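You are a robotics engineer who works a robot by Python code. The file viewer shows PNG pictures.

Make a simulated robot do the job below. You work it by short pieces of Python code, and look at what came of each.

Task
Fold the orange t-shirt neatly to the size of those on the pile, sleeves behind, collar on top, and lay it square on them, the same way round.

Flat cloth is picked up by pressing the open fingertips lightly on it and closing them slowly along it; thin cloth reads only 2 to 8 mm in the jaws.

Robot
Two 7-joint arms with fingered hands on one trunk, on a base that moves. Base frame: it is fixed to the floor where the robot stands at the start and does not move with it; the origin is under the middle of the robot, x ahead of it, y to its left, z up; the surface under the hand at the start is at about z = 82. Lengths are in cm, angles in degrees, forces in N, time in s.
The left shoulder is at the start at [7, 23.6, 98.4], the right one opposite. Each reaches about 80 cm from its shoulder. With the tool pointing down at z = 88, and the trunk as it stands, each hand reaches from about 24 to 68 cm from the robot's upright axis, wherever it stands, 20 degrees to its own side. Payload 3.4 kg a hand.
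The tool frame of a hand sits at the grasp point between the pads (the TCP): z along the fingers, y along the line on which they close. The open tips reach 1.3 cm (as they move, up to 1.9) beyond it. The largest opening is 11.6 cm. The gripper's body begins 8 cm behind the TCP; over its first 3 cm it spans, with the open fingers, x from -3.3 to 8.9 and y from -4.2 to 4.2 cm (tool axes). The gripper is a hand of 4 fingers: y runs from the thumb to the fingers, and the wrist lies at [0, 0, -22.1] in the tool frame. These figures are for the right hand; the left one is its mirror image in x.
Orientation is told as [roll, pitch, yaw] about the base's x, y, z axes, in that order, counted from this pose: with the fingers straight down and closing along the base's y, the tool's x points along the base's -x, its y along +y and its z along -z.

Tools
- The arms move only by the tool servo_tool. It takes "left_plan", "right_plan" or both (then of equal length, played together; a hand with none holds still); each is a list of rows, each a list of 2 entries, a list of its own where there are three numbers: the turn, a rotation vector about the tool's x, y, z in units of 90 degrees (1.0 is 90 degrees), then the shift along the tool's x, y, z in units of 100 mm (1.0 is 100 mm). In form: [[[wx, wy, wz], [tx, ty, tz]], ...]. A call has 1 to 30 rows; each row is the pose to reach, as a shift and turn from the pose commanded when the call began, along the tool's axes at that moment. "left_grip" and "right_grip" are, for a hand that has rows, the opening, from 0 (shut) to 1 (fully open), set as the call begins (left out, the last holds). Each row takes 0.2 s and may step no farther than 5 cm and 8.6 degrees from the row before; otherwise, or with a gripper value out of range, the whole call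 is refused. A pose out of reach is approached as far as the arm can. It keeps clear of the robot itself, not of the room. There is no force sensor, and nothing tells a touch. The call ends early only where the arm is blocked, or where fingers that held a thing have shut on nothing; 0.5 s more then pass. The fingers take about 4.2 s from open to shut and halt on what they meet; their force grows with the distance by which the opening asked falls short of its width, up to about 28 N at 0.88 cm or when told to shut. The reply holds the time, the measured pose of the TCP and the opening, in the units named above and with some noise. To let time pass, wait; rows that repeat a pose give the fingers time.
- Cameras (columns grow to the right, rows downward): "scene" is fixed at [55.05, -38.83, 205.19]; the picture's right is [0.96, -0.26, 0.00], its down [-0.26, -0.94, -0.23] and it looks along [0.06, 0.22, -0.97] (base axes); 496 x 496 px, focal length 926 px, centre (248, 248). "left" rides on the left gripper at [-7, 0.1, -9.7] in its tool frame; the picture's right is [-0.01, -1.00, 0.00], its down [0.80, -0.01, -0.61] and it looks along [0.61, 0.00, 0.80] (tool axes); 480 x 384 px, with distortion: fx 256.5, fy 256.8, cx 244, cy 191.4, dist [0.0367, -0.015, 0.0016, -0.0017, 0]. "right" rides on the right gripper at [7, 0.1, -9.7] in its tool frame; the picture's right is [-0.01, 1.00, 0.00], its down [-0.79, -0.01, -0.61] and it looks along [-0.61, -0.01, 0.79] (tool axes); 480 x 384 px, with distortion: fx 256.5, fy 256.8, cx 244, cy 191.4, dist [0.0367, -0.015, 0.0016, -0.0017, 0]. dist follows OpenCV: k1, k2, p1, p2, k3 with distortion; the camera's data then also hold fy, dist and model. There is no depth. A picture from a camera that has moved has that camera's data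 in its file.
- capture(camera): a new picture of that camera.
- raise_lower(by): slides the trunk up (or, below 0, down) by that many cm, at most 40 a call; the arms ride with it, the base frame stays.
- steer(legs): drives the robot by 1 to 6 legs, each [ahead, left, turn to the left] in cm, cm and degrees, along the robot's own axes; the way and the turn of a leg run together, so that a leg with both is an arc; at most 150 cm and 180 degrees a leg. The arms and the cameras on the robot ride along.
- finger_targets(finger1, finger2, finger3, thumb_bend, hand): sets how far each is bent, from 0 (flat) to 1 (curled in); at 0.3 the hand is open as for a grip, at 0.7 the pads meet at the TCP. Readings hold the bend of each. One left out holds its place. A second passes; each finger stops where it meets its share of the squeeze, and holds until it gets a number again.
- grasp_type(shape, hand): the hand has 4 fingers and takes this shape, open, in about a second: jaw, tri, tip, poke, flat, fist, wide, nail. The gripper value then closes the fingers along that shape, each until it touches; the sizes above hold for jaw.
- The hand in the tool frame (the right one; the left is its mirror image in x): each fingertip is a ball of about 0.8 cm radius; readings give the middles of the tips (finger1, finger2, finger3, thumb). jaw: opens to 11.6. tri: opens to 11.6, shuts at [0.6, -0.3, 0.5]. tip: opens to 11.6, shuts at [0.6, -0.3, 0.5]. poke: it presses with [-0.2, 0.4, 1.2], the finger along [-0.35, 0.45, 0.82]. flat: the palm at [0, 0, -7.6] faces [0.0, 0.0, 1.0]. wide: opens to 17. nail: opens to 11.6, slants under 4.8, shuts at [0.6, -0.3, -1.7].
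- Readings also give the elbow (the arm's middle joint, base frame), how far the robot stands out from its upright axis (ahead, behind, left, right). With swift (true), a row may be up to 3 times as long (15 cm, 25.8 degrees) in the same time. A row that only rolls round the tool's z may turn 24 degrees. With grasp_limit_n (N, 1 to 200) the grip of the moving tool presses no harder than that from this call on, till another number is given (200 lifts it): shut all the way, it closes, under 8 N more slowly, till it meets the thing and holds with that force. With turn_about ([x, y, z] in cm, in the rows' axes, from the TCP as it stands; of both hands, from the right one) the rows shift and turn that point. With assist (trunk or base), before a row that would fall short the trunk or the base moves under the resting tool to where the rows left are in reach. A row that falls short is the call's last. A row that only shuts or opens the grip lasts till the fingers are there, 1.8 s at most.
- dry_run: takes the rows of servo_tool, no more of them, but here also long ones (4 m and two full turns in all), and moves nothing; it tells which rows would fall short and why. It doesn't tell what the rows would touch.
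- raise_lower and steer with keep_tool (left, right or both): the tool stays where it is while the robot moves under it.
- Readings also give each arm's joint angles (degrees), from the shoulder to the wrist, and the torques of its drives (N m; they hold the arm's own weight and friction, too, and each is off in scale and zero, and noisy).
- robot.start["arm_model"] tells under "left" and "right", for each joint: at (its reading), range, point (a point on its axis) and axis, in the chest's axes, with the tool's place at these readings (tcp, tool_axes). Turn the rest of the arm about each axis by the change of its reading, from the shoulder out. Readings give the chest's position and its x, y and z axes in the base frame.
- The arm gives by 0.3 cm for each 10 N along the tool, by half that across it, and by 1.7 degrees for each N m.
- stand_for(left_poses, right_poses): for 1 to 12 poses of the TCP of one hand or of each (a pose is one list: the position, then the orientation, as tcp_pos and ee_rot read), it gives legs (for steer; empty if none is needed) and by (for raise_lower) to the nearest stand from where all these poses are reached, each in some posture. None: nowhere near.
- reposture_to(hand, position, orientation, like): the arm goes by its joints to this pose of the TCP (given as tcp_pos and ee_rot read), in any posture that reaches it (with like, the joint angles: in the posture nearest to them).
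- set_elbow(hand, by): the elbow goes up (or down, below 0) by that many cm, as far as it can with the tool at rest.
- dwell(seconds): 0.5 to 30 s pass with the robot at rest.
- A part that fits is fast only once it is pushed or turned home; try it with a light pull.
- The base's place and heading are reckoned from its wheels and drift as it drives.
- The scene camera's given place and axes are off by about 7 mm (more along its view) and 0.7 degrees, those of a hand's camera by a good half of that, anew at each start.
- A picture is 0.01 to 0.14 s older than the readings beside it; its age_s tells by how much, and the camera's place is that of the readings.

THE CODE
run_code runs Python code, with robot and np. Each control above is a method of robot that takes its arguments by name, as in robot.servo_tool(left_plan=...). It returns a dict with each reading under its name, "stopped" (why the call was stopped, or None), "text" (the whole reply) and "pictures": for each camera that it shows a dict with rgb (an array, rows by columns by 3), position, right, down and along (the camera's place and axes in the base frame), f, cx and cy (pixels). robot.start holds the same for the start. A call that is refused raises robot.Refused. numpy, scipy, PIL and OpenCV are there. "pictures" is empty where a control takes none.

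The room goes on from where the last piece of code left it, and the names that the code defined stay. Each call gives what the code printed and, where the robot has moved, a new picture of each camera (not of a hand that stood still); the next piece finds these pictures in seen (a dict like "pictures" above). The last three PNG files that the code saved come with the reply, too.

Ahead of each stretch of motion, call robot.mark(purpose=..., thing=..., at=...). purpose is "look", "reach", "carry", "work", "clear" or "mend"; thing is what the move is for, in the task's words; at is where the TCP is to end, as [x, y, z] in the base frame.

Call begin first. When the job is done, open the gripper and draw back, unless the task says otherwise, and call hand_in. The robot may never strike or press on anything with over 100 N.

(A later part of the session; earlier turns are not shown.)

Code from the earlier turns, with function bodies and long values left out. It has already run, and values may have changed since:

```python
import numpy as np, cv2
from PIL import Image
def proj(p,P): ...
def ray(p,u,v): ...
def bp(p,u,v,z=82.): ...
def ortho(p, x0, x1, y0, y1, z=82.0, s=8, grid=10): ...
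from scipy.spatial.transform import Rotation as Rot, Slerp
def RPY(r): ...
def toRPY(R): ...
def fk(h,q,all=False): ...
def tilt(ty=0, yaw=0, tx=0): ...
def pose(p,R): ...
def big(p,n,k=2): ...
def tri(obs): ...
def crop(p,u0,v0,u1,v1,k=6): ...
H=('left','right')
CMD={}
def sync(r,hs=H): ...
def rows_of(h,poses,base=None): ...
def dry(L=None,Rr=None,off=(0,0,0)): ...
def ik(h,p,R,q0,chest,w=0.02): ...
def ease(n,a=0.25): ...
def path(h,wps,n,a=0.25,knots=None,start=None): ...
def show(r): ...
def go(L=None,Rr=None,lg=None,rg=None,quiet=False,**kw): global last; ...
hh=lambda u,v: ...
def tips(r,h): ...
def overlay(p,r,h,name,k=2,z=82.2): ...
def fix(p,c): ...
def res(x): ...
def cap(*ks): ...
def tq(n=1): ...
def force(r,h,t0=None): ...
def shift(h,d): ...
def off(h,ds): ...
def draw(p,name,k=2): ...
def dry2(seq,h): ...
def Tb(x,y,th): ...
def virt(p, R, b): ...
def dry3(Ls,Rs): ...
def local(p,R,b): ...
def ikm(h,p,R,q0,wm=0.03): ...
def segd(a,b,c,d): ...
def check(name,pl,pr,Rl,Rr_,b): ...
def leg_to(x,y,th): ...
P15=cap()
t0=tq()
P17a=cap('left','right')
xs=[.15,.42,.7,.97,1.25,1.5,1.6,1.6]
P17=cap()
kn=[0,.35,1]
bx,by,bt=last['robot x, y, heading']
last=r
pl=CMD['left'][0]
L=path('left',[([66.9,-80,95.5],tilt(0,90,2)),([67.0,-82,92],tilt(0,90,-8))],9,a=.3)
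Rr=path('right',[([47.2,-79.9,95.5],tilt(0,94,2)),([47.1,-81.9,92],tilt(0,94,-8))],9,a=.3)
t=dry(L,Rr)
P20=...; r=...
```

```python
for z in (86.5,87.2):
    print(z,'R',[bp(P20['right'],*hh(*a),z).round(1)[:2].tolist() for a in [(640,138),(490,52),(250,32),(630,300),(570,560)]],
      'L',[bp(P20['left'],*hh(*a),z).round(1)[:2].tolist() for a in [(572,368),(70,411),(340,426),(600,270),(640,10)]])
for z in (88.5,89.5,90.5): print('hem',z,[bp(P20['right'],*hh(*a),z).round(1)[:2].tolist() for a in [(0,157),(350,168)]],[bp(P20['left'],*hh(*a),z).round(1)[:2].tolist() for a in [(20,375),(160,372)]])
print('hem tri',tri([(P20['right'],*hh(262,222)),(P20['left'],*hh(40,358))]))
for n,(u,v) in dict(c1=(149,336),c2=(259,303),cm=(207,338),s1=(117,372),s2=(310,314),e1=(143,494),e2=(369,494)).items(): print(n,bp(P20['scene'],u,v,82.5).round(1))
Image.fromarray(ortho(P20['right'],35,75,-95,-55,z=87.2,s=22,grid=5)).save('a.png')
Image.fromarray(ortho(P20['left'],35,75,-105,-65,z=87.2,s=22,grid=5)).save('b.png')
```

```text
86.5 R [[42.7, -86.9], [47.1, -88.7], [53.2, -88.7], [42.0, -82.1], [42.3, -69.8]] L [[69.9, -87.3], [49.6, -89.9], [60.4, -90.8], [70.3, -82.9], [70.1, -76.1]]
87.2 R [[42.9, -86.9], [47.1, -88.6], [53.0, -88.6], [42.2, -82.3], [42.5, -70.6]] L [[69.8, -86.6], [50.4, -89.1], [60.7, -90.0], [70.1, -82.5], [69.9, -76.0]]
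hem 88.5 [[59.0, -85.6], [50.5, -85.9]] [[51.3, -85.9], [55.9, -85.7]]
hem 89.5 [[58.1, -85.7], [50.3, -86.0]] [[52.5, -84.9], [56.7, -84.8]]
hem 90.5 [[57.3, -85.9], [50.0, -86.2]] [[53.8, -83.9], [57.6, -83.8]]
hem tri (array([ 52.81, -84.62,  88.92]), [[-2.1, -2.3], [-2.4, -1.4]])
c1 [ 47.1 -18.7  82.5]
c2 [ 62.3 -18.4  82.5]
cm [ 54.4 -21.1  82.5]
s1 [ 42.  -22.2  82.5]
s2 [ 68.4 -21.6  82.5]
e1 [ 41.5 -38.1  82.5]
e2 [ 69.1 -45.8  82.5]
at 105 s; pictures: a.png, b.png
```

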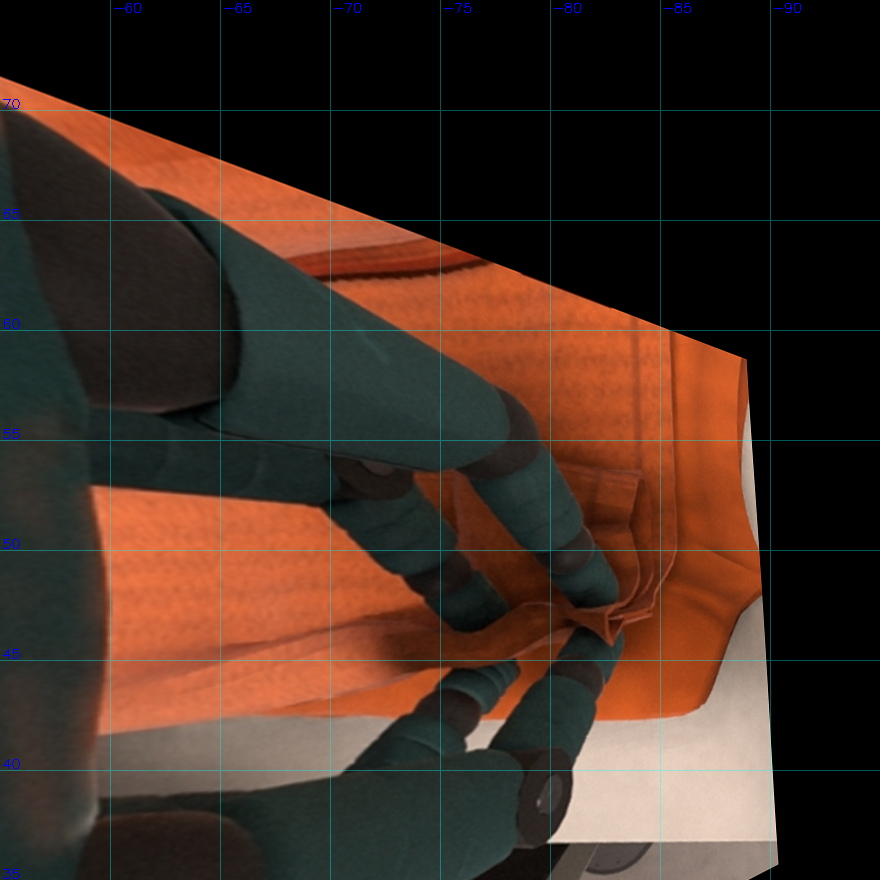

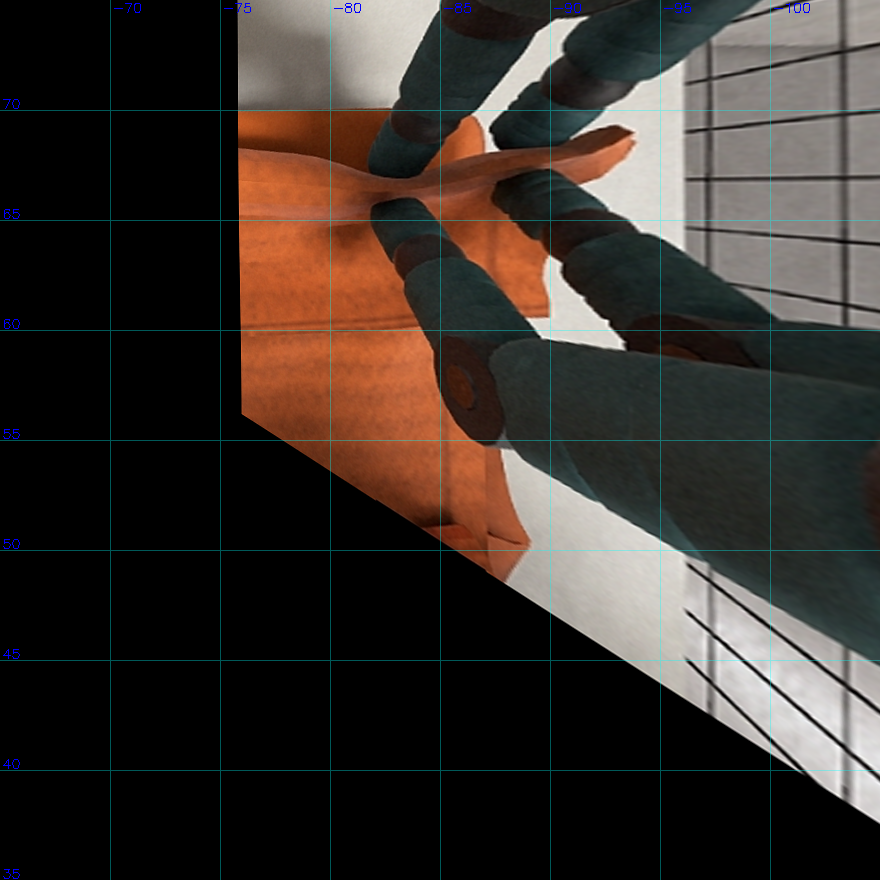

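```python
print('collar tip',tri([(P15['right'],*hh(244,307)),(P20['left'],*hh(70,411))]))
L=path('left',[([67.3,-82.9,90.2],tilt(0,90,-4)),([67.4,-83.1,89.0],tilt(0,90,0))],5,a=.4)
Rr=path('right',[([47.4,-82.8,90.2],tilt(0,93,-4)),([47.4,-83.0,89.0],tilt(0,92,0))],5,a=.4)
t0=tq()
r=go(L,Rr,quiet=True)
for h in H: print(h,last[h+'_tcp_pos'],force(r,h,t0[h]))
P21=cap('left','right')
ds=np.array([[0.1,0,0],[.45,0,0],[1,0,0],[1.8,0,0],[2.7,0,0.05],[3.5,0,.3],[4.1,0,1.2],[4.3,0,3],[4.0,0,5.2],[3.4,0,7],[3,0,8]])
robot.mark(purpose="clear",thing="hem of the orange t-shirt",at=[70.4,-83.1,97])
L=off('left',ds); Rr=off('right',ds*[-1,1,1])
t=dry(L,Rr); print(t)
if t.startswith('every'):
    r=go(L,Rr,3.2,3.2)
    P22=cap()
    big(P22['right'],'a.png'); big(P22['left'],'b.png')
    Image.fromarray(ortho(P22['right'],35,75,-95,-45,z=87.6,s=20,grid=5)).save('c.png')
```

```text
collar tip (array([ 49.05, -90.44,  86.05]), [[0.6, 0.0], [0.5, 0.6]])
left [67.25, -83.13, 89.45] [ 0.  -0.5  8.1]
right [47.37, -83.0, 89.49] [ 1.8 -2.7 12.6]
every row is in reach
left fingertips at the last pose, as now bent (base frame): [[68.9, -81.3, 96.7], [69.9, -85.1, 96.7], [71.7, -85.1, 96.6], [70.8, -81.3, 96.5]]
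right fingertips at the last pose, as now bent (base frame): [[43.5, -84.9, 96.5], [42.7, -81.2, 96.8], [44.3, -81.1, 97.0], [45.1, -84.8, 96.6]]
t 111.4 stopped None
left [70.33, -83.17, 97.01] [0.1, 0.0, 90.0] cmd [ 70.4 -83.1  97. ] gap 3.32 bend [0.59, 0.59, 0.59, 0.58] 
   q [107.6, 21.9, -109.5, 57.5, -69.5, 88.3, 71.3] tq [12.52, -1.11, 5.5, -0.91, -0.26, -0.01, 0.02] 
   tips [[-1.84, 2.38, 0.4], [1.94, 2.45, 0.5], [1.89, -2.52, 0.38], [-1.97, -2.49, 0.44]]
right [44.36, -83.07, 96.99] [0.0, -0.1, 92.0] cmd [ 44.4 -83.   97. ] gap 3.09 bend [0.59, 0.59, 0.59, 0.59] 
   q [104.6, 17.1, -92.1, 101.4, -76.1, 89.3, 43.1] tq [11.2, 1.05, 5.55, -1.24, -0.05, 0.12, -0.08] 
   tips [[1.83, 2.3, 0.46], [-1.84, 2.38, 0.58], [-1.9, -2.41, 0.56], [1.7, -2.38, 0.5]]
base [13.06, -58.84, -38.9] chest [13.21, -59.34, 112.17]
at 111 s; pictures: scene, right, left, a.png, b.png, c.png
```

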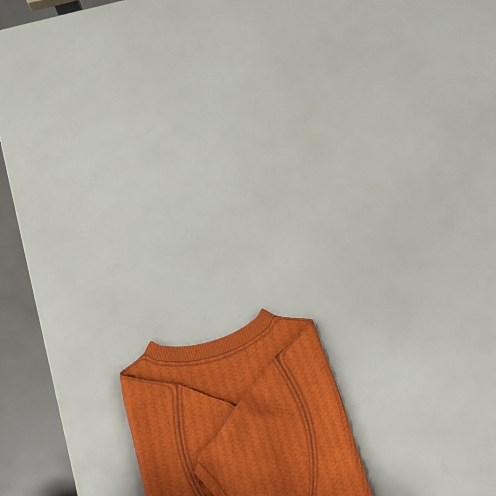

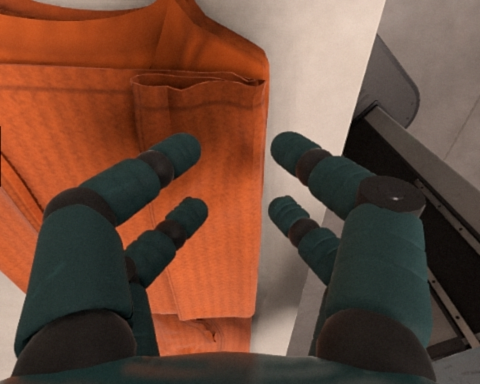

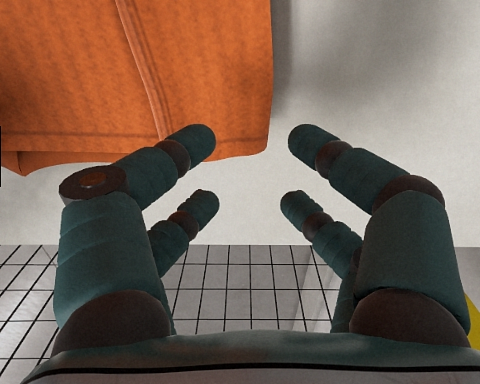

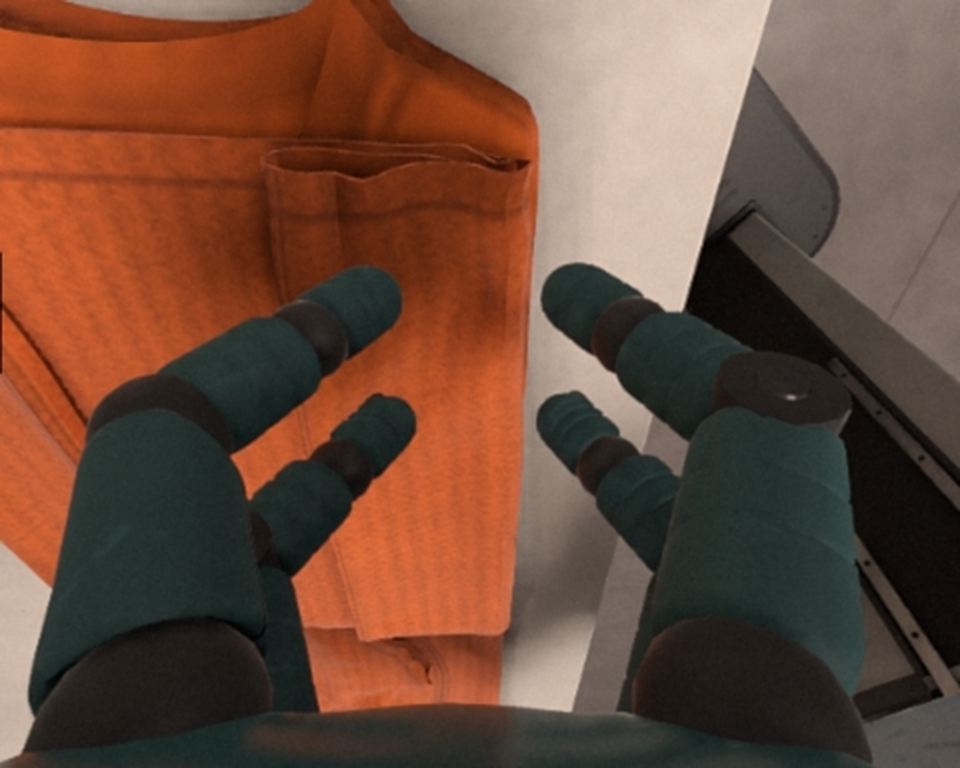

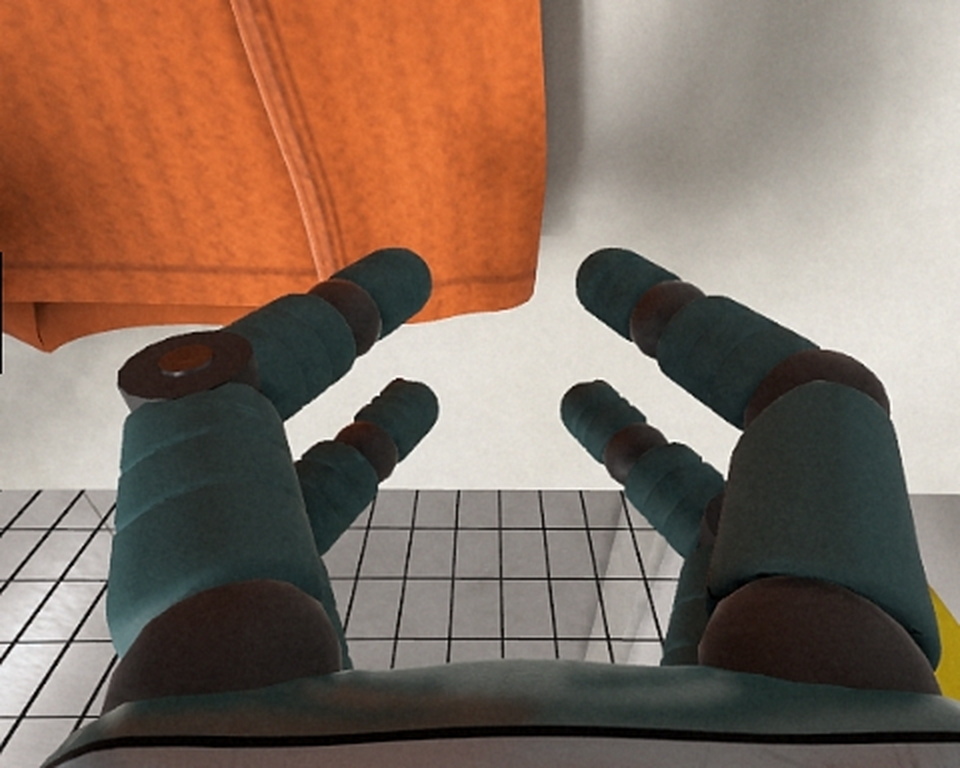

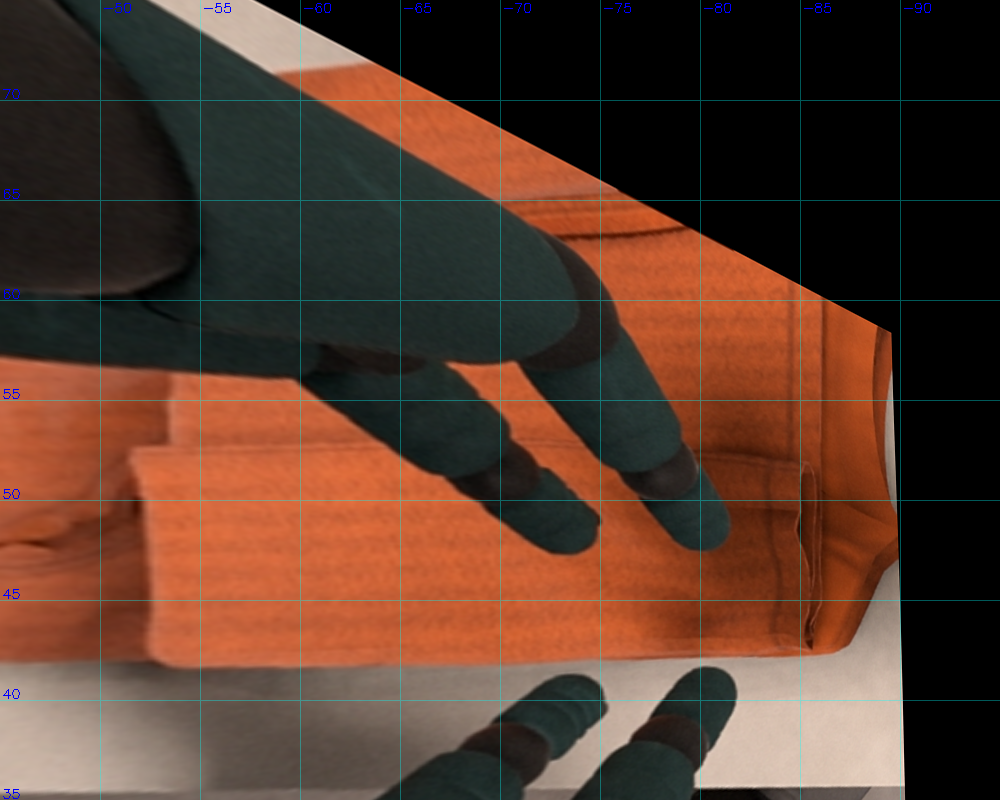

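```python
Image.fromarray(ortho(P22['scene'],37,75,-42,-12,z=82.5,s=25,grid=5)).save('a.png')
for n,(u,v) in dict(c1=(151.5,341),c2=(262,308),s1=(120.5,376),s2=(313,319),b1=(145,352),b2=(274,316)).items(): print(n,bp(P22['scene'],u,v,82.5).round(1))
def flipR(a,phi,lean):
    # ridge (hand's x) slanted by a in plan, turned by phi about the base x; fingers as far down as they can, then leant toward +y about the ridge
    e=Rot.from_euler('x',phi,degrees=True).apply([np.cos(np.radians(a)),np.sin(np.radians(a)),0])
    z=np.array([0,0,-1.]); z=z-e*(z@e); z/=np.linalg.norm(z)
    z=Rot.from_rotvec(e*np.radians(lean)).apply(z)
    return np.array([-e,np.cross(z,-e),z]).T
print(toRPY(flipR(25,0,0)),toRPY(flipR(25,90,0)),toRPY(flipR(25,150,15)),toRPY(flipR(25,180,35)))
def seqs(yb0,ride,up,lean,a_end=25,bx=13):
    b1=(bx,yb0,-39,up); b2=(bx,yb0-ride,-39,up); out=[]
    for X,s in ((65.4,-1),(45.7,1)):
        out.append([([X,-23,90],tilt(0,25*s),b1),([X,-23,83.3],tilt(0,25*s),b1),([X,-27,89],tilt(0,8*s,6),b1),([X,-32,94],tilt(0,-12*s,15),b1),
            ([X,-86.5,90.7],flipR(a_end*s,180,lean),b2),([X,-91,90.5],flipR(a_end*s,180,lean/2),b2),([X,-95,92],flipR(a_end*s,180,0),b2)])
    return out
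for a in [(-17,51,0,35),(-19,51,0,35),(-21,51,0,35),(-19,51,4,35),(-19,51,0,30,20),(-19,51,0,35,25,15)]:
    print(a,dry3(*seqs(*a)))
```

```text
c1 [ 47.3 -19.5  82.5]
c2 [ 62.5 -19.1  82.5]
s1 [ 42.3 -22.8  82.5]
s2 [ 68.6 -22.4  82.5]
b1 [ 46.1 -20.7  82.5]
b2 [ 63.7 -20.6  82.5]
[ 0.  0. 25.] [ 0.00000000e+00 -2.50000000e+01  5.93246802e-15] [ 15.         -12.19908169 -21.99054489] [ 35.   0. -25.]
(-17, 51, 0, 35) every row is in reach
(-19, 51, 0, 35) every row is in reach
(-21, 51, 0, 35) every row is in reach
(-19, 51, 4, 35) every row is in reach
(-19, 51, 0, 30, 20) every row is in reach
(-19, 51, 0, 35, 25, 15) every row is in reach
at 111 s; pictures: scene, a.png
```

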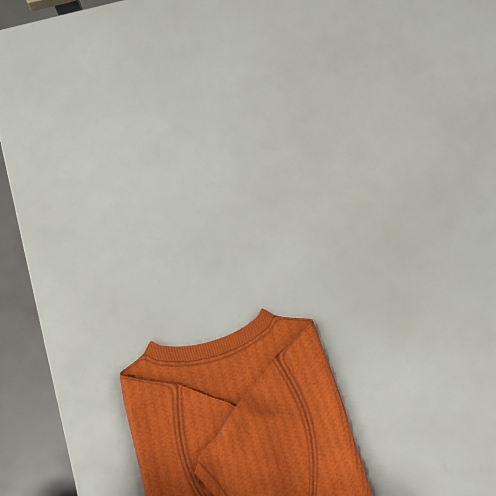

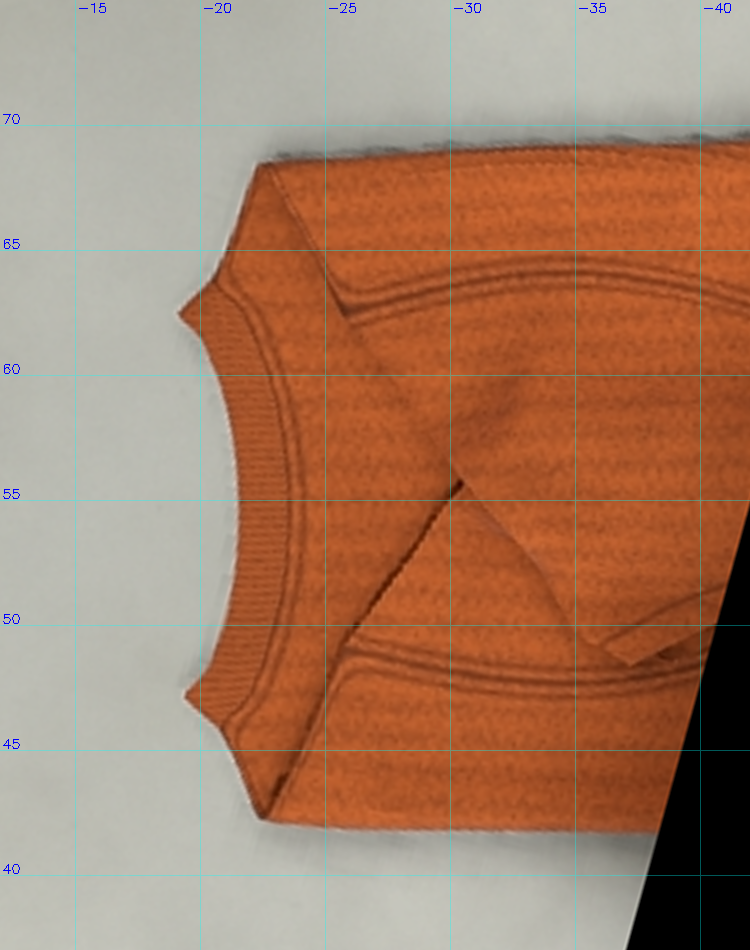

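```python
robot.mark(purpose="reach",thing="shoulders of the orange t-shirt",at=[64.9,-22.5,84])
r=robot.steer(legs=[leg_to(13,-20,-39)]); last=r; sync(r); print(r['text'].split('clock')[0]); show(r)
P23=cap()
L=path('left',[([66.5,-30,94],tilt(0,12)),([64.9,-22.5,88],tilt(0,-25))],18,a=.2,knots=[0,.66,1])
Rr=path('right',[([45.2,-30,94],tilt(0,47)),([45.6,-22.7,88],tilt(0,25))],18,a=.2,knots=[0,.66,1])
t=dry(L,Rr); print(t)
if t.startswith('every') and not r['stopped']:
    r=go(L,Rr)
    P24=cap()
    overlay(P24['left'],last,'left','a.png',z=82.4); overlay(P24['right'],last,'right','b.png',z=82.4)
    big(P23['left'],'c.png')
```

```text
t 114.3 stopped None
left [69.51, -43.78, 97.0] [0.1, 0.0, 90.4] cmd [ 69.51 -43.78  97.  ] gap 3.32 bend [0.59, 0.59, 0.59, 0.58] 
   q [107.6, 22.0, -109.5, 57.7, -69.6, 88.2, 71.4] tq [12.11, -1.62, 5.7, -0.77, -0.14, 0.05, 0.02] 
   tips [[-1.84, 2.38, 0.4], [1.94, 2.45, 0.5], [1.89, -2.52, 0.38], [-1.97, -2.49, 0.44]]
right [43.52, -43.83, 97.04] [0.0, 0.0, 92.3] cmd [ 43.52 -43.83  97.04] gap 3.09 bend [0.59, 0.59, 0.59, 0.59] 
   q [104.6, 17.1, -92.1, 101.4, -76.0, 89.3, 43.2] tq [11.4, 0.52, 5.34, -1.72, -0.05, 0.16, -0.12] 
   tips [[1.83, 2.3, 0.46], [-1.84, 2.38, 0.58], [-1.9, -2.41, 0.56], [1.7, -2.38, 0.5]]
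base [12.22, -20.06, -38.3] chest [12.24, -20.32, 112.17]
every row is in reach
left fingertips at the last pose, as now bent (base frame): [[67.7, -21.2, 87.6], [64.2, -19.6, 87.5], [62.1, -24.0, 87.6], [65.6, -25.7, 87.5]]
right fingertips at the last pose, as now bent (base frame): [[42.9, -21.4, 87.5], [46.3, -19.7, 87.5], [48.4, -24.1, 87.5], [45.0, -25.7, 87.5]]
t 118.9 stopped None
left [64.92, -22.49, 87.98] [-0.1, -0.1, -25.1] cmd [ 64.9 -22.5  88. ] gap 3.32 bend [0.59, 0.59, 0.59, 0.58] 
   q [105.8, 71.3, -111.1, 113.7, -88.1, 82.2, -35.4] tq [7.73, -2.93, 7.21, 0.89, -0.13, -0.08, 0.07] 
   tips [[-1.84, 2.38, 0.4], [1.94, 2.45, 0.5], [1.89, -2.52, 0.38], [-1.97, -2.49, 0.44]]
right [45.65, -22.73, 87.97] [0.1, -0.1, 25.1] cmd [ 45.6 -22.7  88. ] gap 3.09 bend [0.59, 0.59, 0.59, 0.59] 
   q [102.5, -21.7, -101.3, 82.7, -76.2, 75.7, 128.0] tq [9.35, 2.12, 5.15, -1.45, 0.02, 0.13, -0.06] 
   tips [[1.83, 2.3, 0.46], [-1.84, 2.38, 0.58], [-1.9, -2.41, 0.56], [1.7, -2.38, 0.5]]
base [12.22, -20.06, -38.3] chest [12.26, -20.19, 112.12]
at 119 s; pictures: scene, right, left, a.png, b.png, c.png
```

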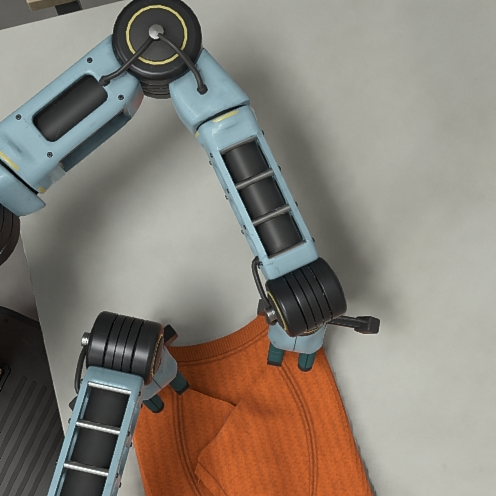

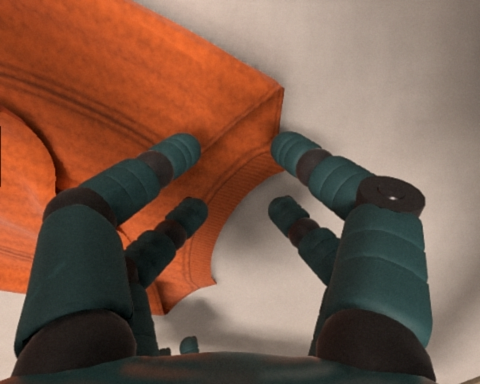

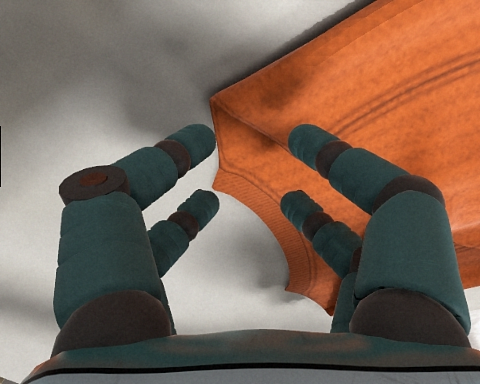

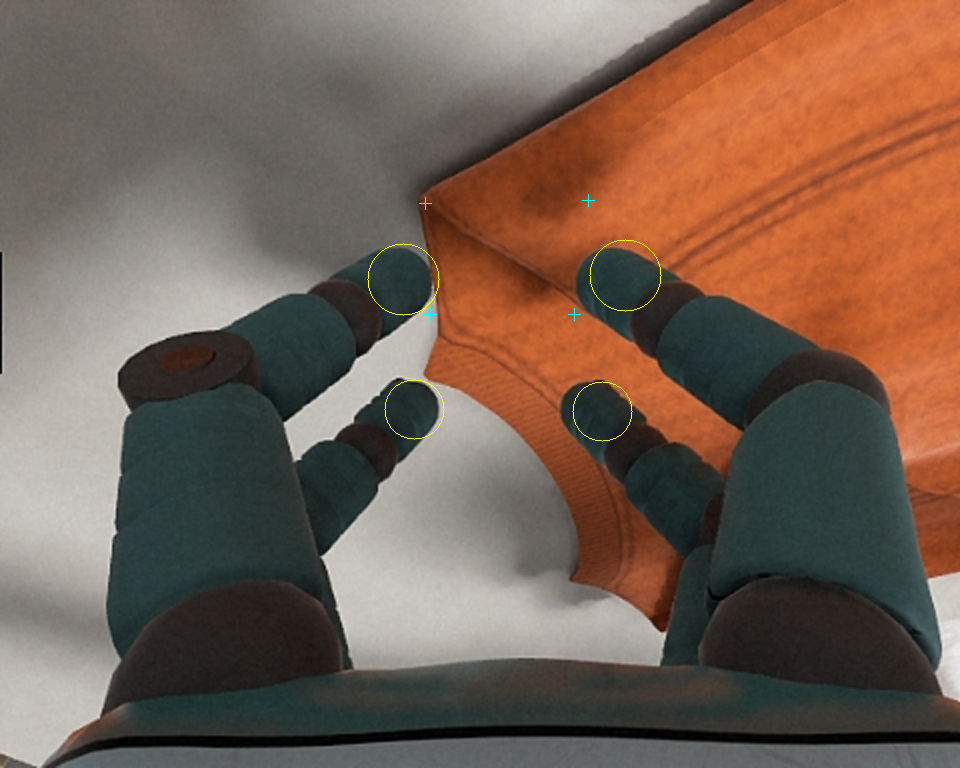

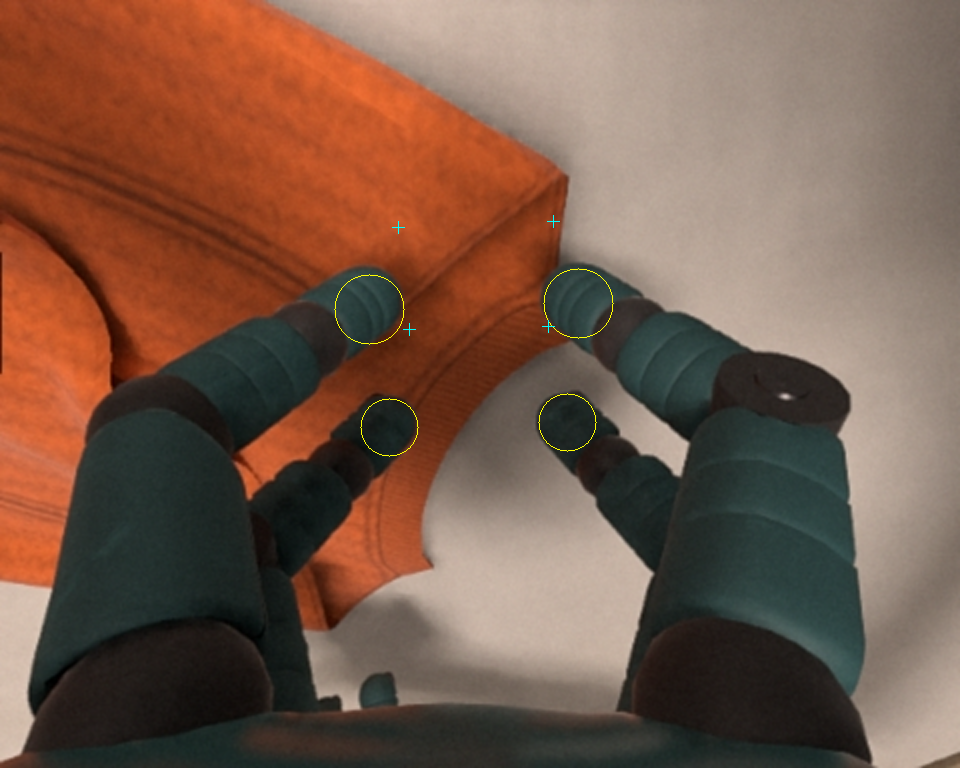

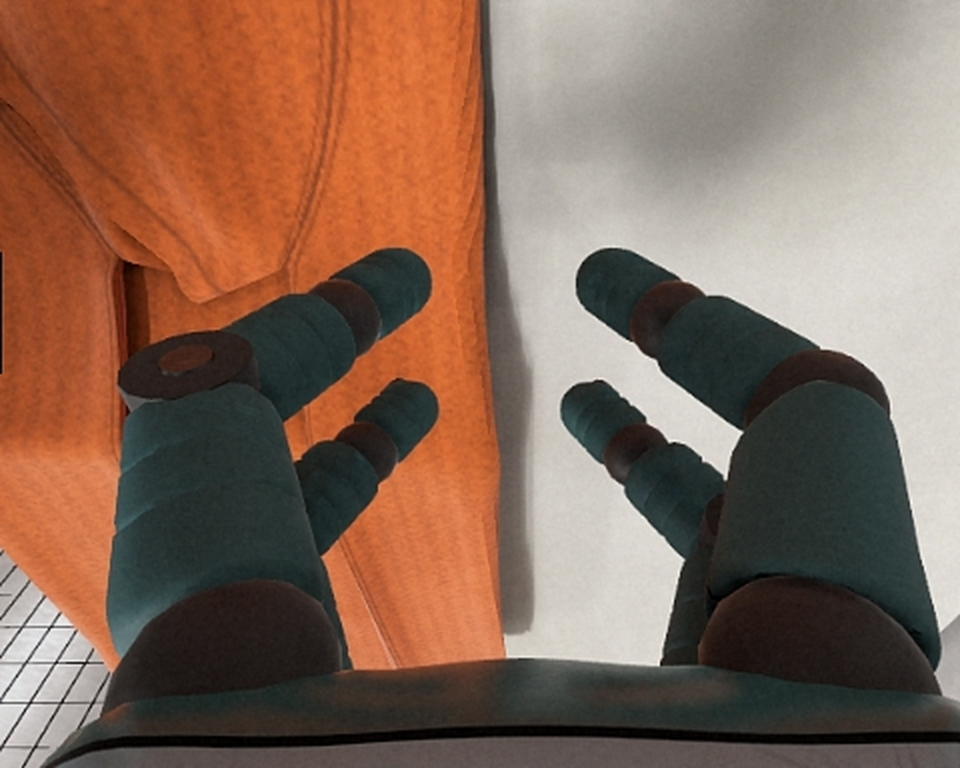

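```python
PL={n:bp(P24['left'],*hh(*a),82.4) for n,a in dict(s2=(421,198),b2=(438,336),c2=(425,375),c1=(571,579),s1=(662,631),cm=(550,463)).items()}
PR={n:bp(P24['right'],*hh(*a),82.4) for n,a in dict(s1=(568,177),mid=(559,262),c2=(433,567),s2=(329,629),cm=(452,442)).items()}
print({k:v.round(2)[:2].tolist() for k,v in PL.items()}); print({k:v.round(2)[:2].tolist() for k,v in PR.items()})
def marks(im,pts,x1,y1,s):
    for p in pts: cv2.circle(im,(int((y1-p[1])*s),int((x1-p[0])*s)),int(.8*s),(255,255,0),1)
    return im
def tipsat(h,p,R): return np.array(p)+np.array(last[h+'_fingertips'])@R.T
pL=[64.6,-21.5,83.2]; RL=tilt(0,-23); pR=[44.7,-21.9,83.2]; RR_=tilt(0,27)
a=marks(ortho(P24['left'],56,74,-31,-15,z=82.4,s=40,grid=2),tipsat('left',pL,RL),74,-15,40)
b=marks(ortho(P24['right'],36,54,-31,-15,z=82.4,s=40,grid=2),tipsat('right',pR,RR_),54,-15,40)
Image.fromarray(np.hstack([a,b])).save('a.png')
```

```text
{'s2': [67.77, -21.08], 'b2': [63.32, -19.28], 'c2': [62.01, -18.04], 'c1': [47.08, -18.63], 's1': [39.86, -21.75], 'cm': [55.66, -20.66]}
{'s1': [41.72, -21.64], 'mid': [44.08, -20.6], 'c2': [61.27, -18.29], 's2': [69.27, -21.58], 'cm': [52.77, -20.73]}
at 119 s; pictures: a.png
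```

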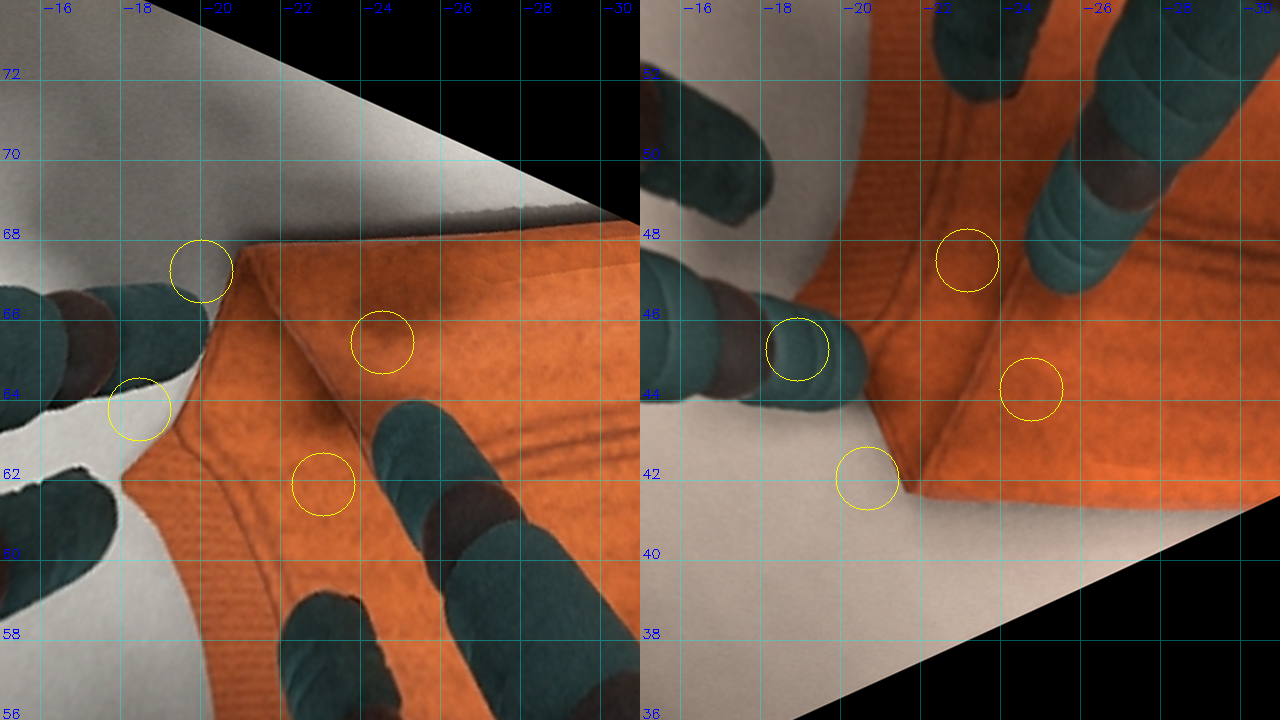

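```python
RL=flipR(-24,0,-3.5); RR_=flipR(27,0,-3.5)
L=path('left',[([64.3,-21.45,85.2],RL),([64.3,-21.45,83.15],RL)],6,a=.45)
Rr=path('right',[([44.85,-21.9,85.2],RR_),([44.85,-21.9,83.15],RR_)],6,a=.45)
t=dry(L,Rr); print(t)
if t.startswith('every'):
    t0=tq()
    r=go(L,Rr)
    for h in H: print(h,force(r,h,t0[h]))
    P25a=cap('left','right')
    Image.fromarray(np.hstack([crop(P25a[h],130,80,360,280,3) for h in H])).save('a.png')
```

```text
every row is in reach
left fingertips at the last pose, as now bent (base frame): [[67.0, -20.1, 82.6], [63.6, -18.6, 82.5], [61.6, -23.1, 82.9], [65.0, -24.6, 82.8]]
right fingertips at the last pose, as now bent (base frame): [[42.2, -20.8, 82.5], [45.5, -18.9, 82.5], [47.7, -23.2, 82.8], [44.4, -24.9, 82.8]]
t 120.7 stopped None
left [64.31, -21.51, 83.51] [-3.3, -0.3, -24.0] cmd [ 64.3  -21.45  83.15] gap 3.37 bend [0.59, 0.59, 0.59, 0.58] 
   q [102.9, 74.2, -116.6, 114.5, -91.0, 72.8, -36.2] tq [5.69, -2.73, 3.88, 1.23, -0.19, -0.08, 0.02] 
   tips [[-1.91, 2.26, 0.38], [1.95, 2.48, 0.39], [1.89, -2.52, 0.38], [-1.91, -2.51, 0.4]]
right [44.83, -21.88, 83.5] [-3.4, -0.2, 27.0] cmd [ 44.85 -21.9   83.15] gap 3.21 bend [0.6, 0.59, 0.59, 0.59] 
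   q [85.2, -23.2, -99.1, 81.8, -96.1, 84.3, 130.5] tq [6.75, 0.04, 2.17, -0.06, 0.09, 0.24, -0.1] 
   tips [[1.94, 2.34, 0.37], [-1.84, 2.38, 0.58], [-1.9, -2.41, 0.56], [1.7, -2.38, 0.5]]
base [12.22, -20.06, -38.3] chest [12.05, -20.15, 112.34]
left [ 1.  -0.   7.1]
right [ 4.  -0.2  9.5]
at 121 s; pictures: scene, right, left, a.png
```

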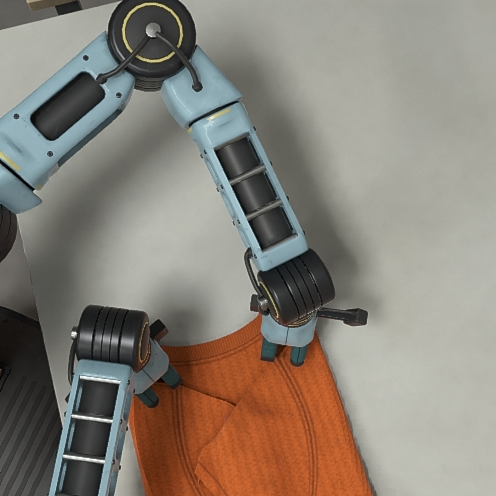

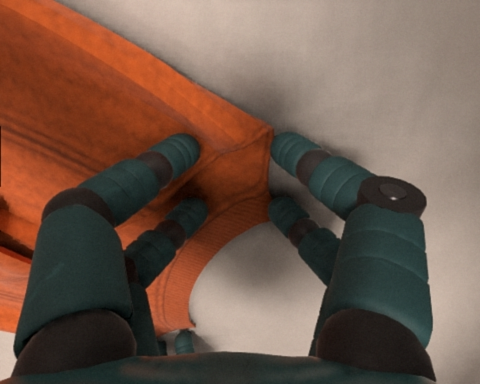

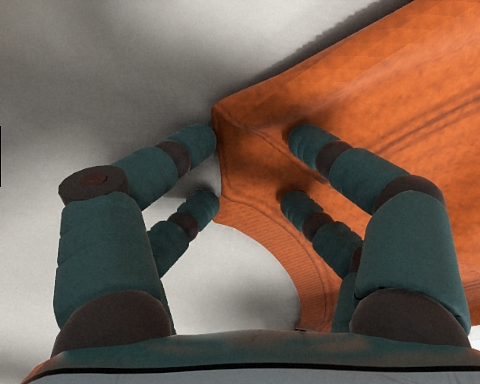

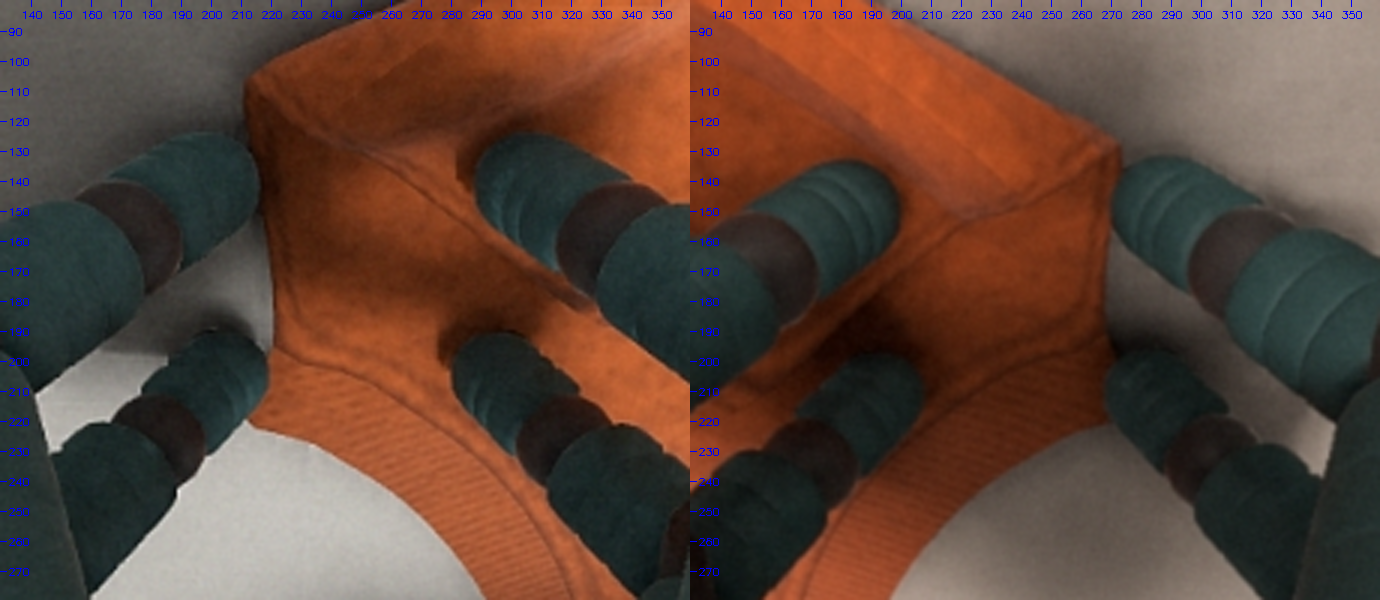

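```python
xs=[.18,.45,.72,1.0,1.28,1.5,1.55,1.55]
def inward(h):
    y=CMD[h][1][:,1].copy(); y[2]=0; return -y/np.linalg.norm(y)
dl,dr=inward('left'),inward('right'); print(dl,dr)
r=go(off('left',[dl*x+[0,0,.03] for x in xs]),off('right',[dr*x+[0,0,.03] for x in xs]),0,0)
P25=cap()
Image.fromarray(np.hstack([crop(P25[h],130,80,360,280,3) for h in H])).save('a.png')
```

```text
[-0.40673664 -0.91354546 -0.        ] [ 0.4539905  -0.89100652 -0.        ]
t 123.0 stopped None
left [63.65, -23.05, 83.45] [-3.7, 0.0, -24.0] cmd [ 63.67 -22.87  83.18] gap 0.77 bend [0.74, 0.66, 0.73, 0.65] 
   q [102.2, 71.5, -115.9, 114.1, -90.3, 72.3, -34.1] tq [5.64, -1.13, 3.96, 1.36, -0.78, 0.29, 0.08] 
   tips [[-1.88, -0.18, 0.34], [1.93, 1.32, 0.43], [1.93, -0.11, 0.33], [-1.9, -1.2, 0.28]]
right [45.59, -23.3, 83.48] [-3.5, -0.1, 26.9] cmd [ 45.55 -23.28  83.18] gap 0.36 bend [0.69, 0.68, 0.75, 0.73] 
   q [85.5, -21.6, -99.0, 81.6, -96.0, 84.2, 128.7] tq [6.89, -1.5, 2.79, -0.12, 0.19, -0.07, -0.09] 
   tips [[1.89, 1.03, 0.37], [-1.89, 1.08, 0.34], [-1.92, 0.21, 0.21], [1.86, -0.58, 0.26]]
base [12.22, -20.06, -38.3] chest [12.07, -20.22, 112.3]
at 123 s; pictures: scene, right, left, a.png
```

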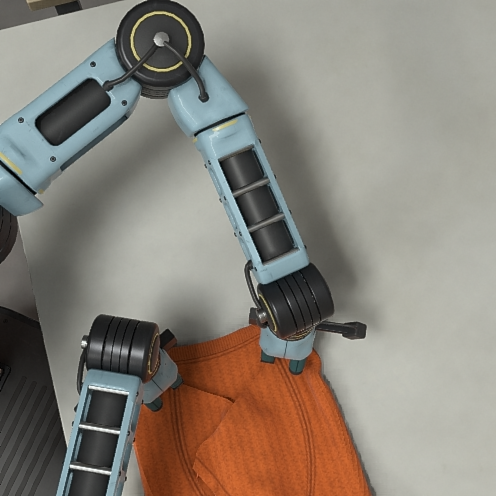

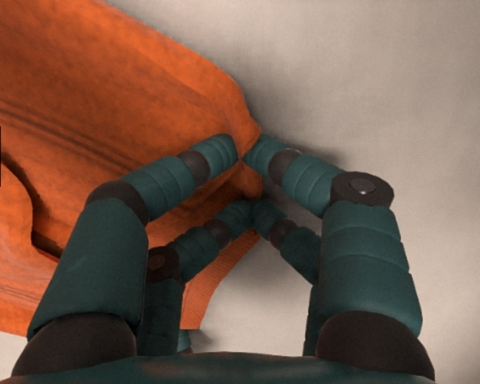

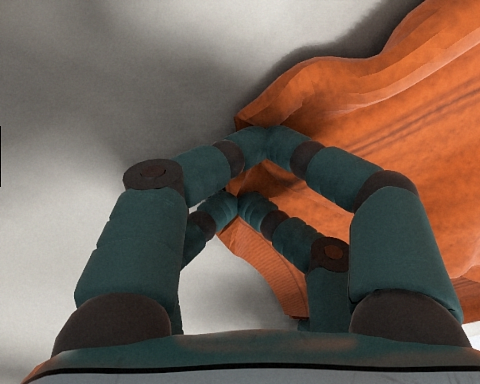

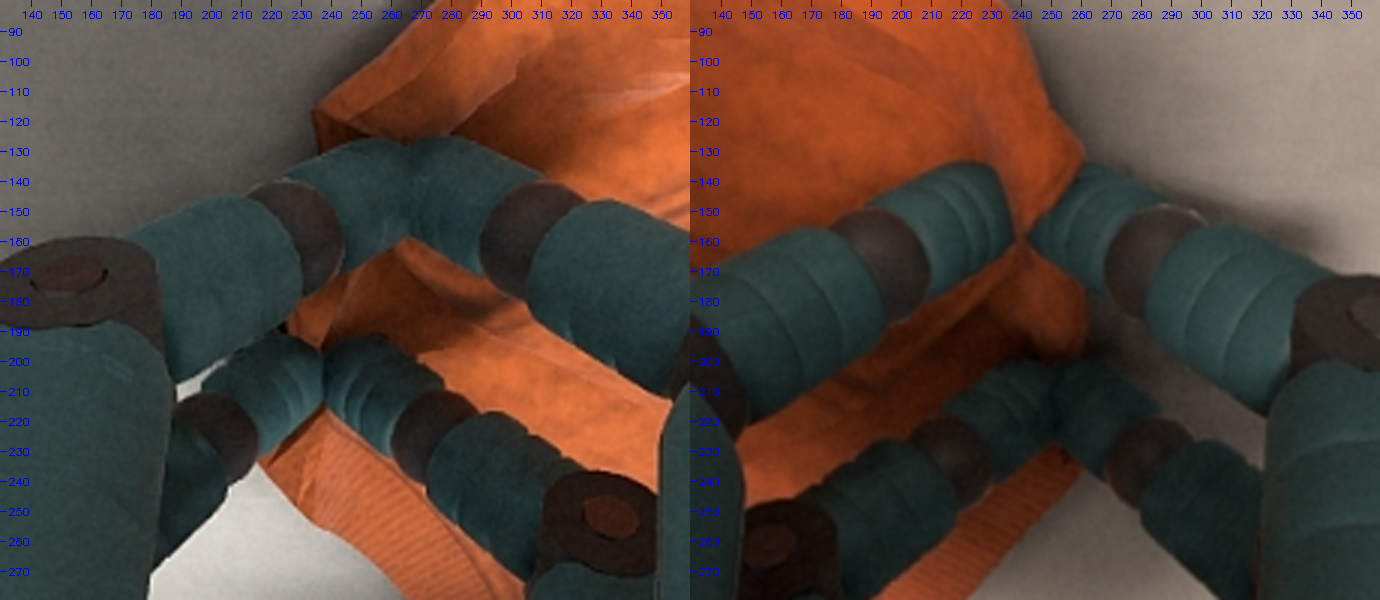

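```python
robot.mark(purpose="work",thing="collar half of the orange t-shirt, folded over onto the pile",at=[64.5,-86,90.7])
L=path('left',[([63.7,-24,86.3],flipR(-24,15,0))],4,a=.45)
Rr=path('right',[([45.5,-24.4,86.3],flipR(27,15,0))],4,a=.45)
r=go(L,Rr)
P26=cap()
big(P26['left'],'a.png'); big(P26['right'],'b.png')
```

```text
t 124.7 stopped None
left [63.75, -24.09, 86.3] [-0.2, 6.0, -23.3] cmd [ 63.7 -24.   86.3] gap 0.01 bend [0.73, 0.67, 0.73, 0.67] 
   q [103.9, 64.9, -113.2, 108.0, -82.6, 81.3, -34.1] tq [8.58, -2.57, 7.05, 1.29, -0.16, -0.01, 0.02] 
   tips [[-1.9, 0.1, 0.52], [1.83, 1.13, 0.49], [1.92, -0.16, 0.54], [-1.81, -1.35, 0.49]]
right [45.54, -24.43, 86.3] [0.1, -6.9, 26.3] cmd [ 45.5 -24.4  86.3] gap 0.35 bend [0.69, 0.68, 0.75, 0.73] 
   q [87.4, -12.4, -95.1, 93.1, -97.6, 80.3, 131.7] tq [9.45, -0.67, 5.66, -0.18, 0.02, 0.13, -0.12] 
   tips [[1.89, 1.03, 0.37], [-1.89, 1.08, 0.34], [-1.92, 0.21, 0.21], [1.86, -0.58, 0.26]]
base [12.22, -20.06, -38.3] chest [12.25, -20.23, 112.31]
at 125 s; pictures: scene, right, left, a.png, b.png
```

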